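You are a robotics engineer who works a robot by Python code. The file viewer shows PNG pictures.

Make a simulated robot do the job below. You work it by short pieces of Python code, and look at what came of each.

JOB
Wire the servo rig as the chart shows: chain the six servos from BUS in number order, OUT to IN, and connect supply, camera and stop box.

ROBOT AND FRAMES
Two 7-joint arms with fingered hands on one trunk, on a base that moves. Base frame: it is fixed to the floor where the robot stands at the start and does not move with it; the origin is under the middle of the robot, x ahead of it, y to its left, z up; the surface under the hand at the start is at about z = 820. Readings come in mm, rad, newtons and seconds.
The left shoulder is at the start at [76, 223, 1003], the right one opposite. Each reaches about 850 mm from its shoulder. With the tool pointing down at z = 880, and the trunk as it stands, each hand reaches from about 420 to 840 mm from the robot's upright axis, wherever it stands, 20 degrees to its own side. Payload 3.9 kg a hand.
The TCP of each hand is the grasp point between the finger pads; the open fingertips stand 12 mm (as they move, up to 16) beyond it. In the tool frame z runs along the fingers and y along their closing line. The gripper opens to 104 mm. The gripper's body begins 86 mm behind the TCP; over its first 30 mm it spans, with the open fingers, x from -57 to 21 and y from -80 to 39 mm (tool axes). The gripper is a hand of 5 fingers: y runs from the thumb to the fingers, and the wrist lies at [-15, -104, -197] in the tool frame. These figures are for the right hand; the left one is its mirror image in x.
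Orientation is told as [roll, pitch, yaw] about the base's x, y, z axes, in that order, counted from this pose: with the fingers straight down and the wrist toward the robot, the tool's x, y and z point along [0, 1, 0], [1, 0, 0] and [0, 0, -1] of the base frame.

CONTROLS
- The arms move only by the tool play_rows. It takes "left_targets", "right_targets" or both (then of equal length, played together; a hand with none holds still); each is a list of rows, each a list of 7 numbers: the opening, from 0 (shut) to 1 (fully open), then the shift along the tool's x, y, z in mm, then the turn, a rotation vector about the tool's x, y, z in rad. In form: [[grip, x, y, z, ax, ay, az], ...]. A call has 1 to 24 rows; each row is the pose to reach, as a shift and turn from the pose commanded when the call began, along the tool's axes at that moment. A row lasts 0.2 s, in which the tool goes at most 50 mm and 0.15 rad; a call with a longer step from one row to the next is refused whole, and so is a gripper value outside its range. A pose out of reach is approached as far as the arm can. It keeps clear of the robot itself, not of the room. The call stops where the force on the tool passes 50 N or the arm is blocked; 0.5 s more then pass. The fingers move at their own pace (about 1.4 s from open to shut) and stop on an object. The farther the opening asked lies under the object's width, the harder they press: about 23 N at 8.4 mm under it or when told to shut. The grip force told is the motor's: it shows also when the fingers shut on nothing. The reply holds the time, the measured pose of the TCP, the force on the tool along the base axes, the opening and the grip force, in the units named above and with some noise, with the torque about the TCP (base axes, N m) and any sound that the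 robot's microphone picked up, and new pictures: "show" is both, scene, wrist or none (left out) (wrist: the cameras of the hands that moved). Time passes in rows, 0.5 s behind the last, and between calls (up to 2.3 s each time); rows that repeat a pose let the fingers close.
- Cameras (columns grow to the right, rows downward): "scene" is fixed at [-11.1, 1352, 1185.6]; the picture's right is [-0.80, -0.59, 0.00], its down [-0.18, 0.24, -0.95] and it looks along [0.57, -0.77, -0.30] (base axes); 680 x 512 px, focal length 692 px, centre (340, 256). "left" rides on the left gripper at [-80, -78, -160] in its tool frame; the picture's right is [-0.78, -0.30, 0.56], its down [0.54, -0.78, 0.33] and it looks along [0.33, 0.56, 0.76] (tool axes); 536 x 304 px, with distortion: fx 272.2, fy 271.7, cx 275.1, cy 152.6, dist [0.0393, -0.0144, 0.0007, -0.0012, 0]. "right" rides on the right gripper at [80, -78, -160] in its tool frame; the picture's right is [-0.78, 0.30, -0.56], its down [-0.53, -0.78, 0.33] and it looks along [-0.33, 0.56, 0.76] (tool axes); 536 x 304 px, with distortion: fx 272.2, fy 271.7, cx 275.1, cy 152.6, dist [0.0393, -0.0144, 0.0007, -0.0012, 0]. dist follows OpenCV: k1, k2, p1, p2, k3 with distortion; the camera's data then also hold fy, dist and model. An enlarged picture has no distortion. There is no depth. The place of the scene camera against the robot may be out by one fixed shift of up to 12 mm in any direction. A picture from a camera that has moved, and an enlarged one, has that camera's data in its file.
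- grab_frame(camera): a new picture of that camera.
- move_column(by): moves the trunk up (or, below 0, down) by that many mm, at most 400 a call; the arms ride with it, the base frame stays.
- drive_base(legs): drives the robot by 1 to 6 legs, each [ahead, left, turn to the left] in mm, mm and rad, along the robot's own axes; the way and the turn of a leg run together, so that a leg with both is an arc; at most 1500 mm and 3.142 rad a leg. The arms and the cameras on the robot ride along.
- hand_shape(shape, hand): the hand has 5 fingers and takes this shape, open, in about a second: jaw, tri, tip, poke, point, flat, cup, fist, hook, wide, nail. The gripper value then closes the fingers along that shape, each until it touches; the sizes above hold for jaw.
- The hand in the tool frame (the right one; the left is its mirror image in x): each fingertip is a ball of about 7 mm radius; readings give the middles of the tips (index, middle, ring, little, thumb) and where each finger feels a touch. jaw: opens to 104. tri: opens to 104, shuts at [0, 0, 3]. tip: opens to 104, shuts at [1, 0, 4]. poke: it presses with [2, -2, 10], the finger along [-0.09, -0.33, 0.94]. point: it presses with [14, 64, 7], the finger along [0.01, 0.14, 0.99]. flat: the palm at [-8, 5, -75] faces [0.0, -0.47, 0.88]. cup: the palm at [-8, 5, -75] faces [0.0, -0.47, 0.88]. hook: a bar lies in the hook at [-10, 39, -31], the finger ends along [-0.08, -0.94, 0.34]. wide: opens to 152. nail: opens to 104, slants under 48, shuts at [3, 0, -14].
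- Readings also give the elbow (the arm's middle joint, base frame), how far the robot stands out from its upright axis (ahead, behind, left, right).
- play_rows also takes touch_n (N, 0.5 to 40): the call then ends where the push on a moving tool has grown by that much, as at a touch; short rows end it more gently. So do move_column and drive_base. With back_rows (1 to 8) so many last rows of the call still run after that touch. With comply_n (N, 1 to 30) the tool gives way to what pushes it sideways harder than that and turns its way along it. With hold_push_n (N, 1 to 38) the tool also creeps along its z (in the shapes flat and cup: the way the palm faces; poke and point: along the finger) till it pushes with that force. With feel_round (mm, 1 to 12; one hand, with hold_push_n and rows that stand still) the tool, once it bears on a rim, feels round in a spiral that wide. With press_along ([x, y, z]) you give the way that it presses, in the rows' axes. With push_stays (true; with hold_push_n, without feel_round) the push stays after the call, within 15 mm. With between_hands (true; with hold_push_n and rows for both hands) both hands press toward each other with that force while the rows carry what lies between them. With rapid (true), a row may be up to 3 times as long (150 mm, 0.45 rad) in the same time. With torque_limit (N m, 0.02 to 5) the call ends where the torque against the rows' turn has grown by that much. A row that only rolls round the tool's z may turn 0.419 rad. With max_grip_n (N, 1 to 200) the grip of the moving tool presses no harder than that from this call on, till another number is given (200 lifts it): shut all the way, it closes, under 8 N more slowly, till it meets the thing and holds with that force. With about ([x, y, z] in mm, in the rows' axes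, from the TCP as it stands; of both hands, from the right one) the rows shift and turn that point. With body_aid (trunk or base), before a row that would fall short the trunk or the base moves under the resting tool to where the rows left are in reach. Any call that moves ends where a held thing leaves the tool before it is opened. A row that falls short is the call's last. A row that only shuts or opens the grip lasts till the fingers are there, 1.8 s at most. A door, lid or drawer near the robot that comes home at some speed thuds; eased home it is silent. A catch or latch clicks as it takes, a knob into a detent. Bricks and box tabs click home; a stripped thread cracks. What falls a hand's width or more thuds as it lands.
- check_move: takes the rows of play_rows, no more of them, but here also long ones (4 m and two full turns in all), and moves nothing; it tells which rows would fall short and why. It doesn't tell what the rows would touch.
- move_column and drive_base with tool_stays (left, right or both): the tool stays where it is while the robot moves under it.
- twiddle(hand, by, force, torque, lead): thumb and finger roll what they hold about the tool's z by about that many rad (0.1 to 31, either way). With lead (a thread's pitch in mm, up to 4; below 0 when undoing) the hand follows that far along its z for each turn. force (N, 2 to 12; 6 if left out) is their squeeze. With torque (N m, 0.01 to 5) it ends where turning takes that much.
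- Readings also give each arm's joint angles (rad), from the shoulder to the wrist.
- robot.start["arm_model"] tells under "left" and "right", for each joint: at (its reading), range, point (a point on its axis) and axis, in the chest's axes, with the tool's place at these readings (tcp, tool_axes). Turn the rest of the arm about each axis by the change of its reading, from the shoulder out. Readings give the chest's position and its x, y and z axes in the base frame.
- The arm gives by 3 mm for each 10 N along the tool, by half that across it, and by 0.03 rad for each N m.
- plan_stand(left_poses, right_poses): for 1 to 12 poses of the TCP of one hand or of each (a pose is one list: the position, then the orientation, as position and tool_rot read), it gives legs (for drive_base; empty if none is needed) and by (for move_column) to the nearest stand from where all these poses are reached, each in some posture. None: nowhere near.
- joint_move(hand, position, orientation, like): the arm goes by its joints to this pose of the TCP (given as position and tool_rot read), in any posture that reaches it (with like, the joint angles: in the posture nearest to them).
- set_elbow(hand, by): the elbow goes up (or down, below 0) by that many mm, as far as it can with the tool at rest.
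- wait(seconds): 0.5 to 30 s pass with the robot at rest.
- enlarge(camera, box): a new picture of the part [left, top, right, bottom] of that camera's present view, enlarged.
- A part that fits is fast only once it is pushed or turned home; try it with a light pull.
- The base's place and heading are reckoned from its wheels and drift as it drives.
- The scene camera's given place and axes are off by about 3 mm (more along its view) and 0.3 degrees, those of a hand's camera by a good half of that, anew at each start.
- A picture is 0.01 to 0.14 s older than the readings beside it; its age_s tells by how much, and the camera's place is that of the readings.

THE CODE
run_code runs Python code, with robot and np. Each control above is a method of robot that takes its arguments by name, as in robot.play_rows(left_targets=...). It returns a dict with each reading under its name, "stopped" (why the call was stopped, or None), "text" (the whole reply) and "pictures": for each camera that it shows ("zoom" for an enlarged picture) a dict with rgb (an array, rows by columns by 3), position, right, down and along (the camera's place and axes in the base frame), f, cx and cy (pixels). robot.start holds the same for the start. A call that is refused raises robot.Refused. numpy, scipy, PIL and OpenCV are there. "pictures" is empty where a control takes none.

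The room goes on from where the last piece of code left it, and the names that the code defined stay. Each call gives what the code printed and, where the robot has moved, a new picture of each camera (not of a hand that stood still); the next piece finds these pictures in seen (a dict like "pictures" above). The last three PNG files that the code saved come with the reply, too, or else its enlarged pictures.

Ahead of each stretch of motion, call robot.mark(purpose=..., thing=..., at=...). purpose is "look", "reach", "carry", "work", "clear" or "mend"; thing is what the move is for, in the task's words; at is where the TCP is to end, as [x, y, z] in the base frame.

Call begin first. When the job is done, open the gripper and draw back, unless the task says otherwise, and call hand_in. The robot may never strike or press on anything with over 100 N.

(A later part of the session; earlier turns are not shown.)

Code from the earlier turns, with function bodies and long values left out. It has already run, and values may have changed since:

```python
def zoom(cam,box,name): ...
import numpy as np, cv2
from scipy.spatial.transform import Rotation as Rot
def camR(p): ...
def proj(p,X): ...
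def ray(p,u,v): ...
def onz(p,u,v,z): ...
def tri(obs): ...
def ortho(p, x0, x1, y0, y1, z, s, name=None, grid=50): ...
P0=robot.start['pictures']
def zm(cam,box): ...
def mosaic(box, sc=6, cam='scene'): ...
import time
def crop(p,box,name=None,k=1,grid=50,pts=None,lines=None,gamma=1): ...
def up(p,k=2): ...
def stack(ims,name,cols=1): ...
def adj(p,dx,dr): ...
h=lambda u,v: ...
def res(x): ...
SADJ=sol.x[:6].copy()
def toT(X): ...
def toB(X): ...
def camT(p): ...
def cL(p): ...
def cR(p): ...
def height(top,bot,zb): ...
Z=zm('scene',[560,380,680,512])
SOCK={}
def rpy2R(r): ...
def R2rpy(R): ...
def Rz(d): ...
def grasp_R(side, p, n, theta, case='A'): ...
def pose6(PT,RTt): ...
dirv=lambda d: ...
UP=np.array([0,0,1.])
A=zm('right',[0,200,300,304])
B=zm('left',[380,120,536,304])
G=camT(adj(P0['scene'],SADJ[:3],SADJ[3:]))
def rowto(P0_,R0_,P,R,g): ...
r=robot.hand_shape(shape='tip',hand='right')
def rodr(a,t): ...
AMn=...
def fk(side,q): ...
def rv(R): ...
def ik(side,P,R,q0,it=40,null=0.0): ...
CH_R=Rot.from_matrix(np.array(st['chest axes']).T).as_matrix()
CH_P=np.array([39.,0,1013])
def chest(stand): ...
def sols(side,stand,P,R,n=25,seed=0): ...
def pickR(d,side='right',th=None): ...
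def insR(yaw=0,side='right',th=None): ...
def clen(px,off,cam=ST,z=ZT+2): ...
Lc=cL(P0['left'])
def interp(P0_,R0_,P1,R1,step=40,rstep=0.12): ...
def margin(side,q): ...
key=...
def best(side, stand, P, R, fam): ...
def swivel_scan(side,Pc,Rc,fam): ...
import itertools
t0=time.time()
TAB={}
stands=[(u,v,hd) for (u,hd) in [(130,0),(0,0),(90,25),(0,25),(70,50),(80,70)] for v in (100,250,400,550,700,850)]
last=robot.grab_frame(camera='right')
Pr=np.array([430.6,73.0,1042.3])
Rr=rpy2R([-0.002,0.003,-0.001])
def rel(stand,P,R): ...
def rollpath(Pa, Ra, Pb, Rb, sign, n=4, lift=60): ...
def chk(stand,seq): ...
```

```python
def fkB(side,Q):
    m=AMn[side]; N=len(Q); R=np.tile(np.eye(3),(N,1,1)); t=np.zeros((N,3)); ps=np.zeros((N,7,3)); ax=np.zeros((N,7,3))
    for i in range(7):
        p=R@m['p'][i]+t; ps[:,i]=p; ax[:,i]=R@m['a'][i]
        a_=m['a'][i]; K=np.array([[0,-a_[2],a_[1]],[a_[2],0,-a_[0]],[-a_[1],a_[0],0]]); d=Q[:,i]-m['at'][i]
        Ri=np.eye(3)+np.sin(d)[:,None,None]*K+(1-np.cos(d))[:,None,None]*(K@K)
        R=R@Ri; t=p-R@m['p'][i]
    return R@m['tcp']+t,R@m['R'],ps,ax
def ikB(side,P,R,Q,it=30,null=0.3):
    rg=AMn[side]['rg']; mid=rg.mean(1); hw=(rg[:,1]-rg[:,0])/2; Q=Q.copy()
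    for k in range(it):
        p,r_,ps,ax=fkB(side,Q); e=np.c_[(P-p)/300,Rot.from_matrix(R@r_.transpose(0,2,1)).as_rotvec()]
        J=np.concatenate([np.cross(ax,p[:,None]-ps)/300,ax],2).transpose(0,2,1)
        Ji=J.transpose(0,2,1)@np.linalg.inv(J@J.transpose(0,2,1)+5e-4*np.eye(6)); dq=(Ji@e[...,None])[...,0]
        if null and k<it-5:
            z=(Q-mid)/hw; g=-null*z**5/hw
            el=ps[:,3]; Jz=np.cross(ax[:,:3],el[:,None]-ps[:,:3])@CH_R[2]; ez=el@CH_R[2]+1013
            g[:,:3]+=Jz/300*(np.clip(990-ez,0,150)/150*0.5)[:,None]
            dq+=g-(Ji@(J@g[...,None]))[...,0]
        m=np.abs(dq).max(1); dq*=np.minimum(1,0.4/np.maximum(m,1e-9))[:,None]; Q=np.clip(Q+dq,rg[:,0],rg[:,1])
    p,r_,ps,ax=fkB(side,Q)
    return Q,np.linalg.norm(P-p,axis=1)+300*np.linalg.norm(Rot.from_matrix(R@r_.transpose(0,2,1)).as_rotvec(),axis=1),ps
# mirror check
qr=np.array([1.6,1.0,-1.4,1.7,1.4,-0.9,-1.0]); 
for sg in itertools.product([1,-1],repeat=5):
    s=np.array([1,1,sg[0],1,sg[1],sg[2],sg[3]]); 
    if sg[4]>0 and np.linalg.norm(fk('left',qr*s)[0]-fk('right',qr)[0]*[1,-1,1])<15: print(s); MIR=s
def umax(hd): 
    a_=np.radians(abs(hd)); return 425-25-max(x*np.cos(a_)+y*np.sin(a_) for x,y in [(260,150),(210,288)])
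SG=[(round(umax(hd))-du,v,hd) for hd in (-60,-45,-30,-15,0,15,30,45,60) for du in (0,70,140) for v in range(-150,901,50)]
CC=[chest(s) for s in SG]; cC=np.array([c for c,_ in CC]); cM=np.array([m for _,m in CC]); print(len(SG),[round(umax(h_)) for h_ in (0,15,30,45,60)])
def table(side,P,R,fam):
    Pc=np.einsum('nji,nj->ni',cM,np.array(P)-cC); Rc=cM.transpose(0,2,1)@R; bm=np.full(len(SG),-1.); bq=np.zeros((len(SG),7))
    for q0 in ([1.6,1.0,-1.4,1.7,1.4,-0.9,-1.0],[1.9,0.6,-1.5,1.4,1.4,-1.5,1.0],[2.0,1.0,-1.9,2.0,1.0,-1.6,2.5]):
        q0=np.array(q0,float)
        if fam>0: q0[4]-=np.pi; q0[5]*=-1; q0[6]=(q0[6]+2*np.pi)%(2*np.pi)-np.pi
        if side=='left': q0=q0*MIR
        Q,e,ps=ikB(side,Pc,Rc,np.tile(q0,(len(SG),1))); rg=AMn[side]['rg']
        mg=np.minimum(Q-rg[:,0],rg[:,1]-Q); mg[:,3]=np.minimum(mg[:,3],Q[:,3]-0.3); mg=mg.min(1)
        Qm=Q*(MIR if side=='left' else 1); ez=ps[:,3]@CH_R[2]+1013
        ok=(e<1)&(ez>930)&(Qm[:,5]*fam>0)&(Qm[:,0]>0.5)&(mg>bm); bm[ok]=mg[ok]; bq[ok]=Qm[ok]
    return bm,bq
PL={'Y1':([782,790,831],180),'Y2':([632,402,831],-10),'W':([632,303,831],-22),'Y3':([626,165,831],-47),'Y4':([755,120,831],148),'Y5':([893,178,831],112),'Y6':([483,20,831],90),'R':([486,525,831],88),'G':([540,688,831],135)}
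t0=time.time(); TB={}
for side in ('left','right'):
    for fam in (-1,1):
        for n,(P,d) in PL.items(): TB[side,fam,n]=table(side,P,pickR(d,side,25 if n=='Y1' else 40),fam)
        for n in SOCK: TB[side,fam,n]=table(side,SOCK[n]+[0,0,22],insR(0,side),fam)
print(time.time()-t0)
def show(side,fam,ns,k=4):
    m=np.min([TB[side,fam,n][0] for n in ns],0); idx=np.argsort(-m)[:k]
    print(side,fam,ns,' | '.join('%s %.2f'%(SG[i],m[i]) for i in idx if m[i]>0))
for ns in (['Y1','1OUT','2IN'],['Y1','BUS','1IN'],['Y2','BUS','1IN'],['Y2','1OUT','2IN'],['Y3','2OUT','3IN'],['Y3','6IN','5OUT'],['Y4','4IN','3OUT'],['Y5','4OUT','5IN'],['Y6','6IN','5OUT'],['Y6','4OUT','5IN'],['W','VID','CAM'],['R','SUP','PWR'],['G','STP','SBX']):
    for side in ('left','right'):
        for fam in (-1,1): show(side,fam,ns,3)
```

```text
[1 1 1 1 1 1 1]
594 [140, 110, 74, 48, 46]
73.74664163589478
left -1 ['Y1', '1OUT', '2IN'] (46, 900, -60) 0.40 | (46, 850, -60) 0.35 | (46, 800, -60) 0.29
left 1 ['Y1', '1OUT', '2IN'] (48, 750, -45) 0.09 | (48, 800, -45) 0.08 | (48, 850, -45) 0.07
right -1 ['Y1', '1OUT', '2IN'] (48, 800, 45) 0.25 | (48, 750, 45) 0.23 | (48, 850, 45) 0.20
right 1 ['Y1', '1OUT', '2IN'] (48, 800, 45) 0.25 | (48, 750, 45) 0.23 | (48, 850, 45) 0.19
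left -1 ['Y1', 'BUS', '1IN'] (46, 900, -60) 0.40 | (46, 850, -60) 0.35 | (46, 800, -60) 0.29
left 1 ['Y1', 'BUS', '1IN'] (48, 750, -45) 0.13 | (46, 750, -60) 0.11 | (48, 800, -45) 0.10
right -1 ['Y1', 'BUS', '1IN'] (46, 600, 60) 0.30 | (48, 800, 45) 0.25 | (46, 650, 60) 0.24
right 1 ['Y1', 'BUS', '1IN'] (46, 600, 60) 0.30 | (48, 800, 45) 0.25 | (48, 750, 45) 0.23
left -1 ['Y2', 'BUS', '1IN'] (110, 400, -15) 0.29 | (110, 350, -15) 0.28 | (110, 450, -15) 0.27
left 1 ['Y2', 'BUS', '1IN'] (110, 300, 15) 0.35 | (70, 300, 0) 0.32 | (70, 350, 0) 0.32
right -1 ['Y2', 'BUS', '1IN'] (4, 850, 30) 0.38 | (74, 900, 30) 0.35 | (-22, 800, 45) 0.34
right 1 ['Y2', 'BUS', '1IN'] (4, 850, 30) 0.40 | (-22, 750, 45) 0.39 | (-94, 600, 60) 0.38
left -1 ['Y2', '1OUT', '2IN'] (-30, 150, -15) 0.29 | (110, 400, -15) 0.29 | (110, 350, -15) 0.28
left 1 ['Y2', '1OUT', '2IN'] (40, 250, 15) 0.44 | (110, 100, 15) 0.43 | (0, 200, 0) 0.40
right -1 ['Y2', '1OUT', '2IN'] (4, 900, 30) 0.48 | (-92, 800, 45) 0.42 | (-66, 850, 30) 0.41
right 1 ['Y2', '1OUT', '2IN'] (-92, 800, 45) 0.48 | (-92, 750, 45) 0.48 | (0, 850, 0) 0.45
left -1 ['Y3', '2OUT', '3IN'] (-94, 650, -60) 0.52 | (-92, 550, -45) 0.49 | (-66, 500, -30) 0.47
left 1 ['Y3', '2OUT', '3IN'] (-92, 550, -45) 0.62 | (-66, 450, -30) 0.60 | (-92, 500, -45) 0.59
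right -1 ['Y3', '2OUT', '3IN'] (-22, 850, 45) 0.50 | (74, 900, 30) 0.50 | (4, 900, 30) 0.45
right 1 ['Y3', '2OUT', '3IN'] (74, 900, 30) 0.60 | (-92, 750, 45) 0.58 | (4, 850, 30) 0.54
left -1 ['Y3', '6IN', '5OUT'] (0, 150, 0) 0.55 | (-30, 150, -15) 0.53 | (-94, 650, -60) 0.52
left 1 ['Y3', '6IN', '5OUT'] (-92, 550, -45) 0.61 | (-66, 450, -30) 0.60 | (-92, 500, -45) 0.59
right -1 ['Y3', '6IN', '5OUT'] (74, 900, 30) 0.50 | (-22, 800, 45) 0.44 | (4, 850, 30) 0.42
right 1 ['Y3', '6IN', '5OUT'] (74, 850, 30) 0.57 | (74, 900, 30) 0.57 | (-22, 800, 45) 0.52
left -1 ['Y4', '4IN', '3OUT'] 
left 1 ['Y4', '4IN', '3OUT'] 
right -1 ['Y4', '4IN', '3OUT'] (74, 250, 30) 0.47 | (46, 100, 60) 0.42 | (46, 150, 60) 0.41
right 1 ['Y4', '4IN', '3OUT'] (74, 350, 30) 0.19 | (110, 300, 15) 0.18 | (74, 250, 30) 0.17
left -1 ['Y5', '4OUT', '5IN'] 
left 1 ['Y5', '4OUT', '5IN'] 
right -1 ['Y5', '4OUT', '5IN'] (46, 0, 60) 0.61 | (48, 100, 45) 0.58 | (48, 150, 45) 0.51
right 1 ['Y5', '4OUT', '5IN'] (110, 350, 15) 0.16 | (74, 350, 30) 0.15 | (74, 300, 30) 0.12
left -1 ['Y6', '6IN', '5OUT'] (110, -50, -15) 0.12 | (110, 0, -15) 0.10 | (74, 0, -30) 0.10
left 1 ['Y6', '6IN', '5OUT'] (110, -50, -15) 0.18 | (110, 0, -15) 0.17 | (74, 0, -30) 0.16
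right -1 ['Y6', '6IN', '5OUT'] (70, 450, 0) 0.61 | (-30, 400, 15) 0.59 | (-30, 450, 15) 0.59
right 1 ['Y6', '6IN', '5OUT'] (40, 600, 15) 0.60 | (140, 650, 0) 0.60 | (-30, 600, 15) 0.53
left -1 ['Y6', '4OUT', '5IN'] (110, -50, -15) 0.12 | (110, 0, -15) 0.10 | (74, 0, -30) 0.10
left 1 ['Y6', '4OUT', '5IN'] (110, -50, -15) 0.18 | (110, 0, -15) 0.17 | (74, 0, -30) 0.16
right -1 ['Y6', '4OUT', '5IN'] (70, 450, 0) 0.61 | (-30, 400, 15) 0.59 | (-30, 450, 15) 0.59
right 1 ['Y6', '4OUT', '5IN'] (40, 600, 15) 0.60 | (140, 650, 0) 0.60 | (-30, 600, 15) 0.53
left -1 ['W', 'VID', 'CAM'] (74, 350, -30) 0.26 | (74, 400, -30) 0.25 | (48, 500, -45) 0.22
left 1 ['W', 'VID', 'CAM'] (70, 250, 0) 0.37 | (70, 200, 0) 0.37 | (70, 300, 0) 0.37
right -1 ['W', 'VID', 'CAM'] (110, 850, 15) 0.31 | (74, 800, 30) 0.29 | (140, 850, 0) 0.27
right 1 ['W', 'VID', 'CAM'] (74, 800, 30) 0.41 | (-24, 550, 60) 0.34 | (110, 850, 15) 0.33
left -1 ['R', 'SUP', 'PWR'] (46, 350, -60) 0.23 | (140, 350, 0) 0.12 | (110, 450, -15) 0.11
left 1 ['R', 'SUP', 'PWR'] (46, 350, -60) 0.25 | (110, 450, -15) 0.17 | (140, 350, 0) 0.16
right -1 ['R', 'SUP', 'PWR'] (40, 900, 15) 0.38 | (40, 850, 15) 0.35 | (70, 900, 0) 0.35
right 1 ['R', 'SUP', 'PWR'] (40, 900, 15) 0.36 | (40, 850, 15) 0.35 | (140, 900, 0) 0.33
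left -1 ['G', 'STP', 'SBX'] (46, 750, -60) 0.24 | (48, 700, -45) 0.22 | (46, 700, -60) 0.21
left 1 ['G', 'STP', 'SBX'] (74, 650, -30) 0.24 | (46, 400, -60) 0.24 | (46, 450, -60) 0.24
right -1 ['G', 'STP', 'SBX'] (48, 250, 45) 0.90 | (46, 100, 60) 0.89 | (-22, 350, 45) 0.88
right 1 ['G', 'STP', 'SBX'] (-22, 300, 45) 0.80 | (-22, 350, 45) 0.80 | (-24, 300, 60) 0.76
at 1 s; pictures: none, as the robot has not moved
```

```python
Zc=adj(Z,SADJ[:3],SADJ[3:])
for z in [100,150,200,250,300,350,400,450]:
    print(z,[onz(Zc,u,v,z)[:2].round() for u,v in [(438,512),(488,427),(600,370),(680,360)]])
Z2=zm('scene',[610,460,680,512]); crop(Z2,[0,0,680,512],'a.png',gamma=0.7)
for sd in [(48,800,45),(48,850,45),(74,850,30),(74,900,30),(4,850,30),(-22,800,45)]:
    i=SG.index(sd); print(sd)
    for n in ['Y1','Y2','Y3','W','R','G','BUS','1IN','1OUT','2IN','2OUT','3IN']:
        m,q=TB['right',-1,n]; print('   ',n,round(m[i],2),q[i])
```

```text
100 [array([ 293., -161.]), array([ 291., -267.]), array([ 248., -374.]), array([ 207., -417.])]
150 [array([280., -92.]), array([ 278., -192.]), array([ 236., -294.]), array([ 197., -336.])]
200 [array([266., -22.]), array([ 264., -118.]), array([ 224., -215.]), array([ 187., -254.])]
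250 [array([252.,  48.]), array([250., -43.]), array([ 213., -135.]), array([ 178., -172.])]
300 [array([238., 118.]), array([237.,  32.]), array([201., -56.]), array([168., -91.])]
350 [array([224., 188.]), array([223., 106.]), array([189.,  24.]), array([158.,  -9.])]
400 [array([211., 257.]), array([209., 181.]), array([178., 104.]), array([148.,  72.])]
450 [array([197., 327.]), array([195., 256.]), array([166., 183.]), array([138., 154.])]
(48, 800, 45)
    Y1 0.25 [ 1.8   1.06 -1.55  0.55  2.31 -1.74 -1.09]
    Y2 0.14 [ 1.82  2.42 -1.7   2.27  0.58 -1.6   2.65]
    Y3 0.29 [ 1.87  2.28 -1.67  1.45  0.62 -1.6   2.61]
    W 0.12 [ 1.84  2.44 -1.68  2.01  0.6  -1.55  2.59]
    R -1.0 [0. 0. 0. 0. 0. 0. 0.]
    G 0.27 [ 1.77  2.3  -1.67  2.09  2.38 -0.99 -0.28]
    BUS 0.67 [ 2.02  1.9  -1.58  1.28  2.13 -0.92 -1.9 ]
    1IN 0.39 [ 1.91  2.18 -1.53  1.9   1.91 -0.72 -1.52]
    1OUT 0.35 [ 1.92  2.21 -1.53  1.84  2.01 -0.77 -1.65]
    2IN 0.3 [ 1.96  2.26 -1.5   1.49  2.23 -1.03 -2.03]
    2OUT 0.32 [ 1.98  2.25 -1.49  1.38  2.25 -1.11 -2.1 ]
    3IN 0.49 [ 1.62  2.07 -1.39  2.02  1.72 -0.51 -1.17]
(48, 850, 45)
    Y1 0.2 [ 1.81  1.12 -1.59  0.5   2.32 -1.8  -1.17]
    Y2 0.06 [ 1.82  2.5  -1.69  2.16  0.58 -1.45  2.53]
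    Y3 0.32 [ 1.89  2.25 -1.67  1.24  0.62 -1.46  2.49]
    W 0.09 [ 1.86  2.48 -1.67  1.87  0.6  -1.42  2.48]
    R -1.0 [0. 0. 0. 0. 0. 0. 0.]
    G 0.2 [ 1.8   2.36 -1.67  1.98  2.42 -1.13 -0.4 ]
    BUS 0.66 [ 2.06  1.9  -1.57  1.12  2.17 -1.04 -2.04]
    1IN 0.33 [ 1.92  2.23 -1.53  1.79  2.06 -0.81 -1.72]
    1OUT 0.32 [ 1.93  2.25 -1.52  1.71  2.12 -0.87 -1.83]
    2IN 0.33 [ 1.99  2.24 -1.48  1.3   2.26 -1.17 -2.15]
    2OUT 0.36 [ 2.01  2.21 -1.46  1.16  2.25 -1.26 -2.22]
    3IN 0.42 [ 1.9   2.14 -1.53  1.95  1.83 -0.69 -1.4 ]
(74, 850, 30)
    Y1 0.09 [ 1.73  0.71 -1.23  0.39  2.02 -1.84 -1.11]
    Y2 0.27 [ 1.84  2.13 -1.71  2.25  0.58 -1.61  2.64]
    Y3 0.39 [ 1.89  1.99 -1.71  1.42  0.64 -1.59  2.62]
    W 0.41 [ 1.86  2.16 -1.7   1.99  0.6  -1.56  2.59]
    R -1.0 [0. 0. 0. 0. 0. 0. 0.]
    G 0.45 [ 1.8   2.01 -1.67  2.06  2.36 -1.   -0.26]
    BUS 0.62 [ 1.99  1.61 -1.65  1.24  2.24 -0.87 -1.96]
    1IN 0.64 [ 1.69  1.9  -1.42  1.87  2.03 -0.63 -1.59]
    1OUT 0.64 [ 1.94  1.93 -1.58  1.81  2.03 -0.75 -1.66]
    2IN 0.59 [ 1.98  1.98 -1.58  1.47  2.27 -1.01 -2.05]
    2OUT 0.59 [ 2.04  1.97 -1.59  1.36  2.27 -1.1  -2.12]
    3IN 0.52 [ 1.56  1.78 -1.29  1.99  1.69 -0.56 -1.17]
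(74, 900, 30)
    Y1 0.01 [ 1.75  0.76 -1.25  0.31  2.01 -1.91 -1.21]
    Y2 0.35 [ 1.85  2.22 -1.7   2.14  0.58 -1.47  2.52]
    Y3 0.5 [ 1.91  1.96 -1.72  1.22  0.63 -1.46  2.5 ]
    W 0.38 [ 1.87  2.19 -1.69  1.85  0.6  -1.43  2.48]
    R -1.0 [0. 0. 0. 0. 0. 0. 0.]
    G 0.49 [ 1.9   2.08 -1.72  1.96  2.37 -1.16 -0.35]
    BUS 0.54 [ 2.    1.61 -1.65  1.08  2.33 -0.99 -2.11]
    1IN 0.62 [ 1.9   1.95 -1.56  1.76  2.1  -0.77 -1.75]
    1OUT 0.6 [ 1.96  1.97 -1.59  1.69  2.15 -0.85 -1.84]
    2IN 0.58 [ 2.06  1.96 -1.59  1.27  2.28 -1.16 -2.17]
    2OUT 0.57 [ 2.09  1.93 -1.59  1.14  2.29 -1.24 -2.24]
    3IN 0.6 [ 1.63  1.86 -1.37  1.92  1.94 -0.58 -1.46]
(4, 850, 30)
    Y1 -1.0 [0. 0. 0. 0. 0. 0. 0.]
    Y2 0.38 [ 1.86  1.93 -1.71  2.02  0.61 -1.59  2.63]
    Y3 0.42 [ 1.9   1.76 -1.75  1.12  0.68 -1.52  2.59]
    W 0.42 [ 1.87  1.95 -1.71  1.75  0.62 -1.54  2.58]
    R 0.08 [ 1.75  2.49 -1.68  2.05  2.25 -0.74  0.01]
    G 0.5 [ 1.94  1.82 -1.78  1.81  2.36 -1.07 -0.28]
    BUS 0.48 [ 1.53  1.31 -1.    0.78  2.11 -1.06 -2.08]
    1IN 0.83 [ 1.95  1.7  -1.63  1.59  2.03 -0.72 -1.66]
    1OUT 0.75 [ 1.95  1.72 -1.62  1.53  2.11 -0.77 -1.77]
    2IN 0.57 [ 2.08  1.75 -1.68  1.17  2.29 -1.04 -2.13]
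    2OUT 0.54 [ 2.12  1.73 -1.71  1.04  2.32 -1.13 -2.21]
    3IN 0.81 [ 1.54  1.6  -1.24  1.71  1.79 -0.62 -1.34]
(-22, 800, 45)
    Y1 -1.0 [0. 0. 0. 0. 0. 0. 0.]
    Y2 0.34 [ 1.85  2.22 -1.69  2.04  0.6  -1.59  2.62]
    Y3 0.44 [ 1.91  2.05 -1.7   1.16  0.63 -1.55  2.57]
    W 0.33 [ 1.87  2.24 -1.69  1.78  0.61 -1.54  2.57]
    R -1.0 [0. 0. 0. 0. 0. 0. 0.]
    G 0.46 [ 1.91  2.11 -1.71  1.84  2.34 -1.08 -0.26]
    BUS 0.55 [ 2.05  1.64 -1.66  0.85  2.27 -0.99 -2.1 ]
    1IN 0.58 [ 1.94  1.98 -1.57  1.63  1.97 -0.75 -1.63]
    1OUT 0.56 [ 1.96  2.01 -1.57  1.56  2.04 -0.8  -1.73]
    2IN 0.53 [ 2.03  2.04 -1.54  1.2   2.2  -1.08 -2.08]
    2OUT 0.55 [ 2.06  2.02 -1.52  1.08  2.2  -1.17 -2.16]
    3IN 0.69 [ 1.89  1.88 -1.55  1.74  1.75 -0.65 -1.32]
at 1 s; pictures: a.png
```

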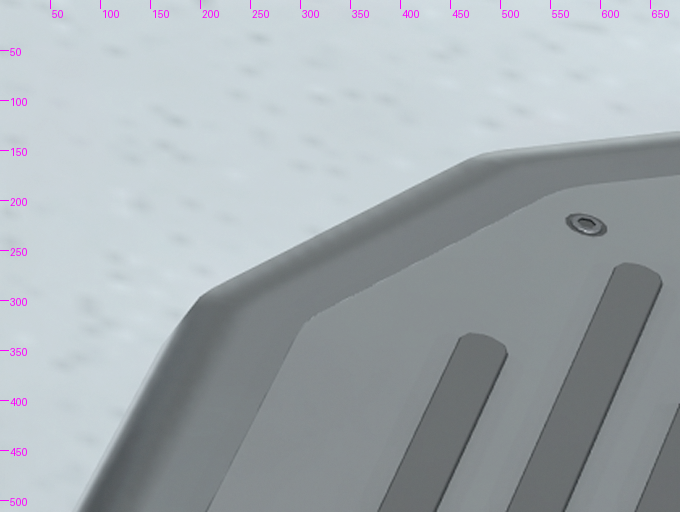

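```python
SA=(80,860,35)
Ph=np.array([600,425,960.]); Rh=pickR(-10)
c,Cm=chest(SA); qh,e,ps=ik('right',Cm.T@(Ph-c),Cm.T@Rh,[1.85,2.2,-1.7,2.2,0.58,-1.55,2.6],it=60,null=0.1); print(qh,e,(ps@Cm.T+c)[[1,3,5]])
q0=np.array([2.231,0.07,-1.208,1.714,-1.751,1.939,-1.571])
for t in np.linspace(0,1,11):
    p,R_,ps,ax=fk('right',q0+(qh-q0)*t); print(round(t,1),(CH_R@p+CH_P).round(),'elbow',(CH_R@ps[3]+CH_P).round(),'wrist',(CH_R@ps[5]+CH_P).round(),'z',(CH_R@R_)[:,2])
print(onz(G,600,352,0),onz(G,678,360,0))
Pb,Rb=rel(SA,Ph,Rh); print(Pb,R2rpy(Rb))
print(robot.check_move(right_targets=[rowto(Pr,Rr,Pb,Rb,0.25)])['text'])
```

```text
[ 1.71  2.36 -1.15  2.33  0.94 -1.77  2.41] 1.11679598287472e-12 [[ 272.2   719.27 1004.36]
 [ 231.95  394.94 1033.26]
 [ 481.98  551.94 1101.46]]
0.0 [ 429.   69. 1045.] elbow [ 372. -230. 1146.] wrist [ 325.   54. 1243.] z [-0.  0. -1.]
0.1 [ 423.   81. 1054.] elbow [ 370. -304. 1127.] wrist [ 370.  -25. 1244.] z [-0.24  0.54 -0.8 ]
0.2 [ 423.   75. 1105.] elbow [ 352. -375. 1104.] wrist [ 400. -106. 1235.] z [-0.27  0.92 -0.29]
0.3 [ 448.   31. 1176.] elbow [ 316. -437. 1078.] wrist [ 412. -186. 1218.] z [0.02 0.96 0.28]
0.4 [ 492.  -58. 1235.] elbow [ 266. -489. 1054.] wrist [ 407. -262. 1196.] z [0.47 0.66 0.58]
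0.5 [ 535. -184. 1257.] elbow [ 204. -526. 1034.] wrist [ 387. -329. 1173.] z [0.84 0.21 0.49]
0.6 [ 552. -327. 1236.] elbow [ 134. -548. 1019.] wrist [ 354. -387. 1151.] z [ 0.98 -0.15  0.14]
0.7 [ 526. -466. 1179.] elbow [  60. -553. 1011.] wrist [ 310. -431. 1131.] z [ 0.92 -0.3  -0.25]
0.8 [ 451. -578. 1102.] elbow [ -14. -541. 1011.] wrist [ 260. -463. 1116.] z [ 0.8  -0.33 -0.51]
0.9 [ 329. -646. 1022.] elbow [ -83. -512. 1019.] wrist [ 206. -480. 1106.] z [ 0.66 -0.36 -0.66]
1.0 [ 176. -655.  960.] elbow [-142. -468. 1033.] wrist [ 153. -483. 1101.] z [ 0.45 -0.45 -0.77]
[  183.8  -1400.86     0.  ] [  -98.36 -1406.48     0.  ]
[ 176.85 -650.39  960.  ] [ 0.7   0.   -2.36]
right hand would fall short: row 1 (row 1: the arm would meet the robot's body; short by 676.0 mm and 2.112 rad; another posture of the arm reaches the last pose; with body_aid the robot looks for a place from which the rows are in reach)
right fingertips at the last pose, as now bent (base frame): [[137.0, -694.0, 957.0], [155.0, -624.0, 987.0], [146.0, -610.0, 982.0], [138.0, -600.0, 980.0], [220.0, -610.0, 959.0]]
at 1 s; pictures: scene
```

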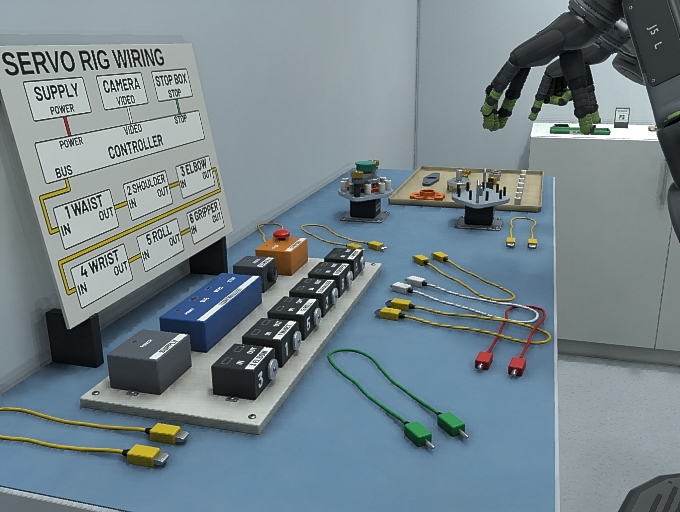

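```python
LAST={}
def upd(r):
    global LAST
    if 'right_position' in r: LAST=r
    return r
def brief(r):
    print('t',r['t'],'stop:',r['stopped'],'| P',r['right_position'],'F',r['right_force'],'T',r['right_ft_torque'],'w',r['right_gripper_width'],'g',r['right_grip_force'],'q',r['right_joint angles'],'elb',r['right_elbow'])
    known=('t','stopped','text','pictures','trunk travel left (down, up)','robot x, y, heading','stands out','chest position','chest axes')
    for k,v in r.items():
        if k in known or k.startswith('left_') or k in ('right_position','right_force','right_ft_torque','right_gripper_width','right_grip_force','right_joint angles','right_elbow','right_tool_rot','right_shape','right_fingertips'): continue
        print('   ',k,':',v)
robot.mark(purpose='reach',thing='yellow cable plug for servo 1 IN',at=list(map(float,toB(Ph))))
try:
    r=upd(robot.joint_move(hand='right',position=list(map(float,Pb)),orientation=list(map(float,R2rpy(Rb))),like=list(map(float,qh)))); print(r['text'])
except robot.Refused as e: print('refused',e)
```

```text
t: 7.8
left_position: [321.8, 471.5, 1075.9]
left_tool_rot: [-0.002, -0.001, 0.001]
left_force: [-0.1, 0.6, 0.6]
left_ft_torque: [-0.01, 0.0, 0.02]
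left_gripper_width: 103.8
left_grip_force: 0.0
left_shape: jaw
left_fingertips: [[-6.3, 58.2, 3.4], [11.3, 58.8, 3.6], [27.9, 59.9, 0.3], [42.7, 56.9, -19.1], [0.2, -59.1, 2.3]]
left_joint angles: [0.148, 1.534, 1.185, 1.883, 1.693, -2.011, 0.309]
left_elbow: [85.8, 552.9, 1010.6]
right_position: [176.5, -650.3, 960.5]
right_tool_rot: [0.701, 0.001, -2.354]
right_force: [0.9, -0.3, 0.0]
right_ft_torque: [0.0, 0.03, -0.01]
right_gripper_width: 104.1
right_grip_force: 0.1
right_shape: tip
right_fingertips: [[0.7, 58.2, 1.8], [-9.1, -3.7, -46.9], [-24.7, -7.1, -54.7], [-35.4, -8.5, -61.2], [-0.2, -60.4, 3.4]]
right_joint angles: [1.688, 2.365, -1.134, 2.335, 0.948, -1.763, 2.426]
right_elbow: [-139.5, -466.0, 1041.2]
trunk travel left (down, up): [-134.0, 257.0]
robot x, y, heading: [0.4, 4.2, 0.001]
stands out: [397.0, 438.0, 611.0, 705.0]
chest position: [36.8, 0.6, 1012.5]
chest axes: [[0.9729, 0.0, -0.2313], [0.0, 1.0, -0.0002], [0.2313, 0.0002, 0.9729]]
at 8 s; pictures: scene, right
```

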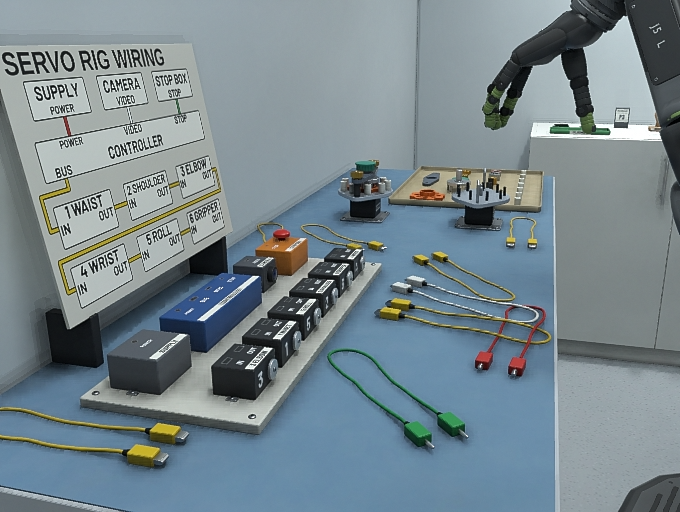

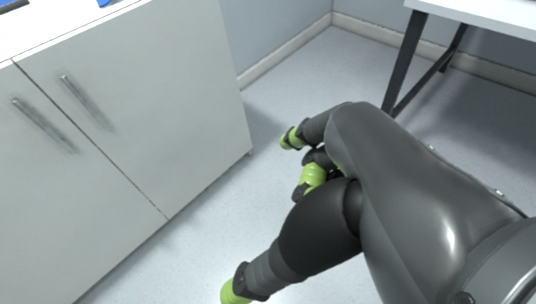

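```python
g=camT(seen['right'])
for uv in [(388,112),(443,72),(333,22),(535,95),(253,152)]: print(uv,onz(g,*uv,0).round())
print('table top corner',onz(g,405,5,740).round(),onz(g,535,40,740).round())
Pr=np.array(LAST['right_position']); Rr=rpy2R(LAST['right_tool_rot'])
def chk(stand,seq,k=3):
    rows=[]; Pa=Pr; Ra=Rr
    for n,sign in seq:
        P,R=rel(stand,*key[n])
        for p,q in rollpath(Pa,Ra,P,R,sign,k if sign else 2): rows.append(rowto(Pr,Rr,p,q,0.25))
        Pa,Ra=P,R
    return robot.check_move(right_targets=rows)['text'].split('\n')[0][:300]
for sd in [(80,860,35),(80,820,40),(60,880,35)]:
    print(sd)
    for seq in ([('Y2',0),('1IN',-1),('Y2',1),('BUS',-1)],[('BUS',-1),('Y1',0),('1OUT',0),('Y1b',0),('2IN',0)],[('Y3',0),('2OUT',-1),('3IN',0)],[('W',0)]):
        try: print('   ',[s[0] for s in seq],chk(sd,seq))
        except Exception as e: print('   ',e)
```

```text
(388, 112) [-1189.  -938.     0.]
(443, 72) [-1693.  -852.     0.]
(333, 22) [-1813. -1749.     0.]
(535, 95) [-1775.  -393.     0.]
(253, 152) [ -507. -1334.     0.]
table top corner [-816. -888.  740.] [-815. -578.  740.]
(80, 860, 35)
    ['Y2', '1IN', 'Y2', 'BUS'] right hand would fall short: row 5, 6, 11 (row 5: joint 6, 7 at its end (1 is at the shoulder); short by 43.0 mm and 2.688 rad; another posture of the arm reaches the last pose; with body_aid the robot looks for a place from which the rows are in reach)
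    ['BUS', 'Y1', '1OUT', 'Y1b', '2IN'] right hand would fall short: row 3, 4, 5, 6, 7, 8, 9, 10, 11 (row 3: joint 6, 7 at its end (1 is at the shoulder); short by 48.0 mm and 2.094 rad; another posture of the arm reaches the last pose; with body_aid the robot looks for a place from which the rows are in reach)
    ['Y3', '2OUT', '3IN'] right hand would fall short: row 5, 6, 7 (row 5: joint 5, 7 at its end (1 is at the shoulder); short by 22.0 mm and 1.082 rad; another posture of the arm reaches the last pose; with body_aid the robot looks for a place from which the rows are in reach)
    ['W'] every row is in reach
(80, 820, 40)
    ['Y2', '1IN', 'Y2', 'BUS'] right hand would fall short: row 5, 6, 11 (row 5: joint 6, 7 at its end (1 is at the shoulder); short by 44.0 mm and 2.775 rad; another posture of the arm reaches the last pose; with body_aid the robot looks for a place from which the rows are in reach)
    ['BUS', 'Y1', '1OUT', 'Y1b', '2IN'] right hand would fall short: row 3, 4, 5, 6, 7, 8, 9, 10, 11 (row 3: joint 7 at its end (1 is at the shoulder); short by 49.0 mm and 2.269 rad; another posture of the arm reaches the last pose; with body_aid the robot looks for a place from which the rows are in reach)
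    ['Y3', '2OUT', '3IN'] right hand would fall short: row 4, 5, 6, 7 (row 4: joint 2, 7 at its end (1 is at the shoulder); short by 10.0 mm and 0.157 rad; another posture of the arm reaches the last pose; with body_aid the robot looks for a place from which the rows are in reach)
    ['W'] every row is in reach
(60, 880, 35)
    ['Y2', '1IN', 'Y2', 'BUS'] right hand would fall short: row 5, 6, 11 (row 5: joint 6, 7 at its end (1 is at the shoulder); short by 40.0 mm and 2.531 rad; another posture of the arm reaches the last pose; with body_aid the robot looks for a place from which the rows are in reach)
    ['BUS', 'Y1', '1OUT', 'Y1b', '2IN'] right hand would fall short: row 3, 4, 5, 6, 7, 8, 9, 10, 11 (row 3: joint 6, 7 at its end (1 is at the shoulder); short by 45.0 mm and 1.885 rad; another posture of the arm reaches the last pose; with body_aid the robot looks for a place from which the rows are in reach)
    ['Y3', '2OUT', '3IN'] right hand would fall short: row 5, 6, 7 (row 5: joint 5, 7 at its end (1 is at the shoulder); short by 21.0 mm and 1.03 rad; another posture of the arm reaches the last pose; with body_aid the robot looks for a place from which the rows are in reach)
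    ['W'] every row is in reach
at 8 s; pictures: scene
```

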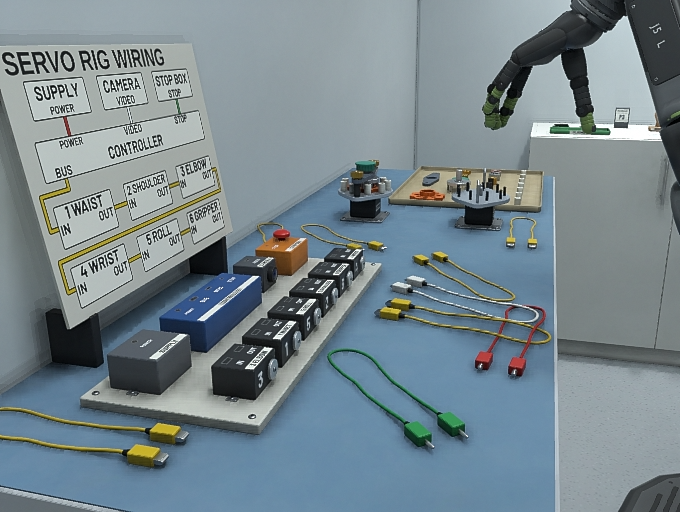

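```python
def HR(psi,tilt):
    # psi: heading of the tool's x (index side); tilt: fingers lean toward that heading
    return grasp_R('right',dirv(psi),UP,tilt)
print(np.abs(HR(180,-50)-insR()).max())
K2={'H':(Ph,-10,40),'Y2':([635,420,831],-10,40),'Y2b':([628,383,831],-10,40),'Y3':([640,178,831],-47,40),'W':([640,320,831],-22,40),'Y1':([782,808,831],180,25),'Y1b':([782,770,831],180,25),'G':([553,698,831],135,40),'R':([505,522,831],88,40)}
for n in SOCK: K2[n]=(SOCK[n]+[0,0,22],180,-50); K2[n+'f']=(SOCK[n]+[0,0,22],180,-65)
def chk(stand,seq,k=5):
    rows=[]; a_=K2['H']
    for n in seq:
        b_=K2[n]; m=int(np.ceil(max(abs(b_[1]-a_[1])/40,abs(b_[2]-a_[2])/50,1)))
        for t in np.arange(1,m+1)/m:
            P=np.array(a_[0])*(1-t)+np.array(b_[0])*t+UP*70*np.sin(np.pi*t)
            rows.append(rowto(Pr,Rr,*rel(stand,P,HR(a_[1]*(1-t)+b_[1]*t,a_[2]*(1-t)+b_[2]*t)),0.25))
        a_=b_
    return str(len(rows))+' '+robot.check_move(right_targets=rows)['text'].split('\n')[0][:200]
for sd in [(80,860,35),(80,820,40),(60,880,35)]:
    print(sd)
    for seq in (['Y2','1IN','Y2b','BUS'],['BUS','Y1','1OUTf','Y1b','2INf'],['Y3','2OUT','Y3','3IN'],['W','CAM','W','VID']):
        try: print('   ',seq,chk(sd,seq))
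        except Exception as e: print('   ',e)
```

```text
1.2246467991473532e-16
(80, 860, 35)
    ['Y2', '1IN', 'Y2b', 'BUS'] 16 right hand would fall short: row 6, 7, 16 (row 6: joint 6, 7 at its end (1 is at the shoulder); short by 23.0 mm and 2.356 rad; another posture of the arm reaches the last pose; with body_aid the robo
    ['BUS', 'Y1', '1OUTf', 'Y1b', '2INf'] 13 right hand would fall short: row 5, 6, 7, 8, 9, 10, 11, 12, 13 (row 5: joint 6, 7 at its end (1 is at the shoulder); short by 24.0 mm and 1.745 rad; another posture of the arm reaches the last pose; w
    ['Y3', '2OUT', 'Y3', '3IN'] 19 right hand would fall short: row 7, 8, 19 (row 7: joint 6, 7 at its end (1 is at the shoulder); short by 15.0 mm and 1.588 rad; another posture of the arm reaches the last pose; with body_aid the robo
    ['W', 'CAM', 'W', 'VID'] 19 right hand would fall short: row 7, 8, 19 (row 7: the arm is stretched; short by 17.0 mm and 2.025 rad; another posture of the arm reaches the last pose; with body_aid the robot looks for a place from
(80, 820, 40)
    ['Y2', '1IN', 'Y2b', 'BUS'] 16 right hand would fall short: row 6, 7, 16 (row 6: joint 6, 7 at its end (1 is at the shoulder); short by 23.0 mm and 2.443 rad; another posture of the arm reaches the last pose; with body_aid the robo
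    ['BUS', 'Y1', '1OUTf', 'Y1b', '2INf'] 13 right hand would fall short: row 5, 6, 7, 8, 9, 10, 11, 12, 13 (row 5: joint 6, 7 at its end (1 is at the shoulder); short by 26.0 mm and 1.885 rad; another posture of the arm reaches the last pose; w
    ['Y3', '2OUT', 'Y3', '3IN'] 19 right hand would fall short: row 7, 8, 12, 13, 19 (row 7: joint 5, 7 at its end (1 is at the shoulder); short by 11.0 mm and 1.047 rad; another posture of the arm reaches the last pose; with body_aid 
    ['W', 'CAM', 'W', 'VID'] 19 right hand would fall short: row 7, 8, 19 (row 7: the arm is stretched; short by 13.0 mm and 1.501 rad; another posture of the arm reaches the last pose; with body_aid the robot looks for a place from
(60, 880, 35)
    ['Y2', '1IN', 'Y2b', 'BUS'] 16 right hand would fall short: row 6, 7, 16 (row 6: joint 6, 7 at its end (1 is at the shoulder); short by 21.0 mm and 2.251 rad; another posture of the arm reaches the last pose; with body_aid the robo
    ['BUS', 'Y1', '1OUTf', 'Y1b', '2INf'] 13 right hand would fall short: row 5, 6, 7, 8, 9, 10, 11, 12, 13 (row 5: joint 6, 7 at its end (1 is at the shoulder); short by 20.0 mm and 1.466 rad; another posture of the arm reaches the last pose; w
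    ['Y3', '2OUT', 'Y3', '3IN'] 19 right hand would fall short: row 7, 8, 12, 13, 14, 15, 16, 17, 18, 19 (row 7: joint 7 at its end (1 is at the shoulder); short by 13.0 mm and 1.449 rad; another posture of the arm reaches the last pos
    ['W', 'CAM', 'W', 'VID'] 19 right hand would fall short: row 7, 8 (row 7: the arm is stretched; short by 21.0 mm and 2.391 rad; another posture of the arm reaches the last pose; with body_aid the robot looks for a place from whi
at 8 s; pictures: scene
```

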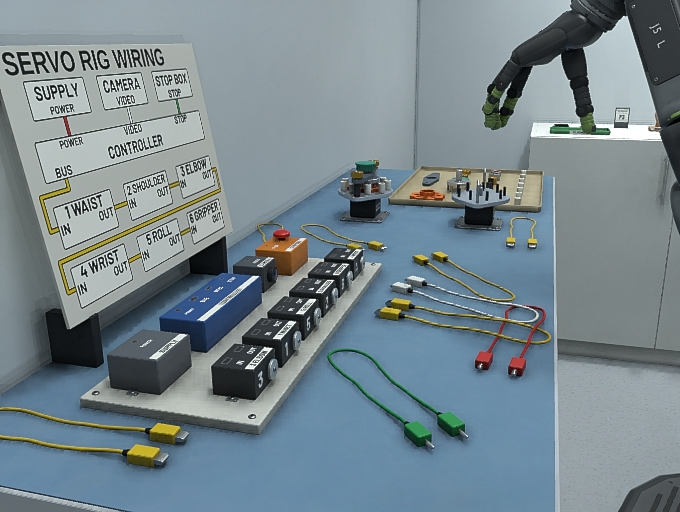

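```python
def trace(stand,poses,q,null=0.0,pr=True):
    c,Cm=chest(stand); out=[]
    for i,(P,R) in enumerate(poses):
        q,e,ps=ik('right',Cm.T@(np.array(P)-c),Cm.T@R,q,it=12 if null else 30,null=null); out.append(q)
        if pr and i%2==0: print(i,np.round(P),q,round(e,1),'elb',(Cm@ps[3]+c).round())
    return out
def seg(a_,b_,m=16,lift=70):
    return [(np.array(a_[0])*(1-t)+np.array(b_[0])*t+UP*lift*np.sin(np.pi*t),HR(a_[1]*(1-t)+b_[1]*t,a_[2]*(1-t)+b_[2]*t)) for t in np.arange(m+1)/m]
qn=np.array(LAST['right_joint angles'])
o=trace(SA,seg(K2['Y2'],K2['1IN'],24),qn)
o=trace(SA,seg(K2['Y2'],K2['1IN'],24),qn,null=0.1)
print('joint interpolation')
qa=np.array([1.85,2.2,-1.7,2.2,0.58,-1.55,2.6]); qb=np.array([1.9,1.95,-1.56,1.8,2.05,-0.72,-1.65]); c,Cm=chest(SA)
for t in np.linspace(0,1,11):
    p,R_,ps,ax=fk('right',qa+(qb-qa)*t); R_=Cm@R_; print(round(t,1),(Cm@p+c).round(),'z',R_[:,2],'y',R_[:,1],'plug',R_@[.766,0,.643])
```

```text
0 [635. 420. 831.] [ 1.7   2.28 -1.65  2.28  0.61 -1.53  2.7 ] 0.0 elb [ 262.  392. 1023.]
2 [645. 436. 854.] [ 1.66  2.33 -1.49  2.24  0.8  -1.37  2.32] 0.0 elb [ 245.  394. 1037.]
4 [655. 451. 876.] [ 1.6   2.33 -1.35  2.17  1.01 -1.26  1.93] 0.0 elb [ 247.  396. 1052.]
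6 [665. 467. 895.] [ 1.54  2.3  -1.23  2.08  1.19 -1.22  1.55] 0.0 elb [ 260.  397. 1063.]
8 [675. 483. 911.] [ 1.5   2.24 -1.13  2.01  1.31 -1.23  1.2 ] 0.0 elb [ 280.  398. 1070.]
10 [684. 498. 923.] [ 1.46  2.18 -1.05  1.95  1.39 -1.24  0.88] 0.0 elb [ 302.  400. 1072.]
12 [694. 514. 930.] [ 1.44  2.12 -0.99  1.93  1.42 -1.24  0.59] 0.0 elb [ 320.  402. 1071.]
14 [704. 530. 933.] [ 1.43  2.09 -0.97  1.93  1.43 -1.21  0.31] 0.0 elb [ 332.  403. 1068.]
16 [714. 545. 930.] [ 1.45  2.07 -1.    1.96  1.45 -1.12  0.04] 0.0 elb [ 336.  403. 1064.]
18 [724. 561. 924.] [ 1.49  2.07 -1.06  1.98  1.48 -0.99 -0.25] 0.0 elb [ 333.  401. 1058.]
20 [734. 577. 915.] [ 1.54  2.09 -1.17  2.    1.57 -0.83 -0.61] 0.0 elb [ 327.  399. 1050.]
22 [744. 592. 903.] [ 1.64  2.09 -1.31  1.97  1.76 -0.7  -1.08] 0.0 elb [ 324.  397. 1034.]
24 [754. 608. 889.] [ 1.82  2.07 -1.5   1.88  2.06 -0.7  -1.66] 0.0 elb [ 330.  396. 1003.]
0 [635. 420. 831.] [ 1.71  2.28 -1.66  2.28  0.61 -1.54  2.69] 0.0 elb [ 261.  392. 1021.]
2 [645. 436. 854.] [ 1.68  2.33 -1.5   2.24  0.8  -1.38  2.31] 0.0 elb [ 245.  394. 1033.]
4 [655. 451. 876.] [ 1.63  2.33 -1.36  2.17  1.   -1.28  1.91] 0.0 elb [ 247.  395. 1045.]
6 [665. 467. 895.] [ 1.59  2.29 -1.25  2.08  1.17 -1.26  1.53] 0.0 elb [ 261.  395. 1053.]
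8 [675. 483. 911.] [ 1.56  2.22 -1.15  2.01  1.29 -1.27  1.18] 0.0 elb [ 283.  396. 1058.]
10 [684. 498. 923.] [ 1.53  2.16 -1.07  1.95  1.36 -1.29  0.87] 0.0 elb [ 305.  397. 1059.]
12 [694. 514. 930.] [ 1.5   2.1  -1.02  1.93  1.4  -1.29  0.58] 0.0 elb [ 323.  400. 1059.]
14 [704. 530. 933.] [ 1.5   2.06 -1.    1.93  1.41 -1.25  0.31] 0.0 elb [ 335.  402. 1057.]
16 [714. 545. 930.] [ 1.52  2.05 -1.03  1.96  1.43 -1.16  0.03] 0.0 elb [ 339.  402. 1053.]
18 [724. 561. 924.] [ 1.55  2.06 -1.09  1.98  1.46 -1.03 -0.26] 0.0 elb [ 336.  400. 1047.]
20 [734. 577. 915.] [ 1.61  2.07 -1.2   2.    1.55 -0.87 -0.61] 0.0 elb [ 330.  398. 1039.]
22 [744. 592. 903.] [ 1.7   2.08 -1.34  1.97  1.74 -0.74 -1.07] 0.0 elb [ 326.  396. 1024.]
24 [754. 608. 889.] [ 1.88  2.06 -1.53  1.88  2.03 -0.73 -1.64] 0.0 elb [330. 397. 995.]
joint interpolation
0.0 [671. 430. 834.] z [ 0.65 -0.07 -0.76] y [-0.12 -0.99 -0.01] plug [ 0.99 -0.12  0.01]
0.1 [672. 459. 808.] z [ 0.42  0.07 -0.91] y [ 0.2  -0.98  0.02] plug [ 0.95  0.19 -0.26]
0.2 [669. 488. 792.] z [ 0.18  0.14 -0.97] y [ 0.53 -0.85 -0.02] plug [ 0.75  0.48 -0.46]
0.3 [665. 514. 784.] z [-0.02  0.13 -0.99] y [ 0.79 -0.6  -0.09] plug [ 0.45  0.69 -0.57]
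0.4 [665. 536. 783.] z [-0.13  0.07 -0.99] y [ 0.95 -0.26 -0.14] plug [ 0.12  0.78 -0.61]
0.5 [671. 555. 787.] z [-0.14 -0.02 -0.99] y [ 0.98  0.11 -0.14] plug [-0.17  0.75 -0.64]
0.6 [683. 572. 796.] z [-0.05 -0.09 -0.99] y [ 0.89  0.45 -0.09] plug [-0.38  0.62 -0.68]
0.7 [702. 589. 810.] z [ 0.11 -0.12 -0.99] y [ 0.69  0.72 -0.01] plug [-0.47  0.44 -0.76]
0.8 [726. 605. 830.] z [ 0.33 -0.1  -0.94] y [0.44 0.9  0.06] plug [-0.43  0.26 -0.87]
0.9 [754. 621. 856.] z [ 0.56 -0.04 -0.83] y [0.18 0.98 0.08] plug [-0.26  0.12 -0.96]
1.0 [782. 634. 890.] z [ 0.76  0.05 -0.65] y [-0.04  1.    0.03] plug [-0.01  0.03 -1.  ]
at 8 s; pictures: none, as the robot has not moved
```

```python
def unwrap(rows):
    prev=np.zeros(3)
    for r_ in rows:
        w=np.array(r_[4:7]); n=np.linalg.norm(w)
        if n>1e-6:
            w2=w*(1-2*np.pi/n)
            if np.linalg.norm(w2-prev)<np.linalg.norm(w-prev): w=w2
        r_[4:7]=list(map(float,w)); prev=w
    return rows
def chk(stand,seq,k=5):
    rows=[]; a_=K2['H']
    for n in seq:
        b_=K2[n]; m=int(np.ceil(max(abs(b_[1]-a_[1])/40,abs(b_[2]-a_[2])/50,1)))
        for t in np.arange(1,m+1)/m:
            P=np.array(a_[0])*(1-t)+np.array(b_[0])*t+UP*70*np.sin(np.pi*t)
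            rows.append(rowto(Pr,Rr,*rel(stand,P,HR(a_[1]*(1-t)+b_[1]*t,a_[2]*(1-t)+b_[2]*t)),0.25))
        a_=b_
    return str(len(rows))+' '+robot.check_move(right_targets=unwrap(rows))['text'].split('\n')[0][:200]
for sd in [(80,860,35),(80,820,40)]:
    print(sd)
    for seq in (['Y2','1IN','Y2b','BUS'],['BUS','Y1','1OUTf','Y1b','2INf'],['Y3','2OUT','Y3','3IN'],['W','CAM','W','VID']):
        try: print('   ',seq,chk(sd,seq))
        except Exception as e: print('   ',e)
```

```text
(80, 860, 35)
    ['Y2', '1IN', 'Y2b', 'BUS'] 16 every row is in reach
    ['BUS', 'Y1', '1OUTf', 'Y1b', '2INf'] 13 every row is in reach
    ['Y3', '2OUT', 'Y3', '3IN'] 19 every row is in reach
    ['W', 'CAM', 'W', 'VID'] 19 every row is in reach
(80, 820, 40)
    ['Y2', '1IN', 'Y2b', 'BUS'] 16 every row is in reach
    ['BUS', 'Y1', '1OUTf', 'Y1b', '2INf'] 13 every row is in reach
    ['Y3', '2OUT', 'Y3', '3IN'] 19 every row is in reach
    ['W', 'CAM', 'W', 'VID'] 19 every row is in reach
at 8 s; pictures: scene
```

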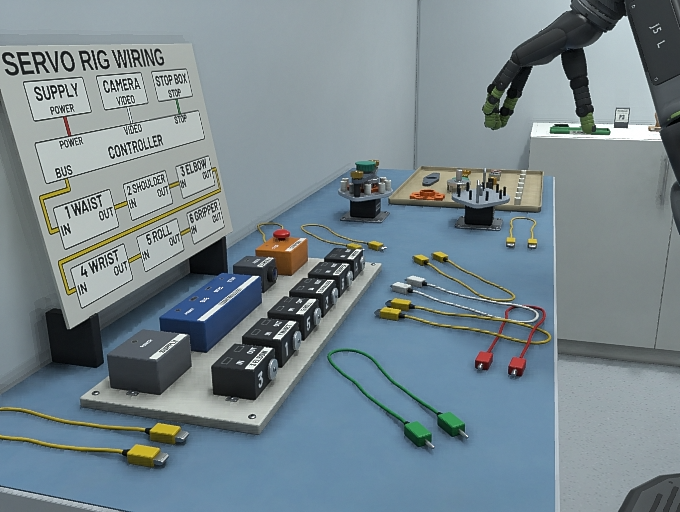

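```python
def standnow():
    x,y,h_=LAST['robot x, y, heading']; p=toT([x,y,0]); return (p[0],p[1],np.degrees(h_)-20)
def leg(a_,b_):
    d=Rz(a_[2]).T@np.array([b_[0]-a_[0],b_[1]-a_[1],0]); th=np.radians(b_[2]-a_[2])
    if abs(th)>1e-4: d=Rz(-np.degrees(th)/2)@d*(th/2)/np.sin(th/2)
    return [float(d[0]),float(d[1]),float(th)]
robot.mark(purpose='reach',thing='yellow cable plug for servo 1 IN',at=list(map(float,toB(Ph))))
l1=leg(standnow(),(20,430,7.5)); print(l1)
r=upd(robot.drive_base(legs=[l1])); brief(r); s=standnow(); print(s,r['stands out'])
if r['stopped'] is None and abs(s[0]-20)<20:
    r=upd(robot.drive_base(legs=[leg(s,SA)])); brief(r); print(standnow(),r['stands out'])
```

```text
[-28.376085763278855, 429.74715278487525, 0.4789655442984406]
t 10.8 stop: None | P [329.6, -88.4, 960.2] F [-0.5, -0.2, 0.7] T [-0.02, 0.01, 0.01] w 104.1 g 0.1 q [1.689, 2.367, -1.134, 2.337, 0.948, -1.763, 2.426] elb [-39.8, -71.9, 1037.0]
(np.float64(15.997788311532233), np.float64(419.95480800812294), np.float64(7.788453063844926)) [397.0, 438.0, 611.0, 705.0]
t 13.9 stop: None | P [416.6, 613.2, 960.8] F [-0.7, -0.6, 0.5] T [0.02, 0.0, 0.01] w 104.1 g 0.2 q [1.689, 2.367, -1.134, 2.337, 0.948, -1.763, 2.426] elb [82.1, 456.9, 1036.3]
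(np.float64(86.11736706421782), np.float64(862.8844239467569), np.float64(35.00394833255903)) [397.0, 438.0, 611.0, 705.0]
at 14 s; pictures: scene, right, left
```

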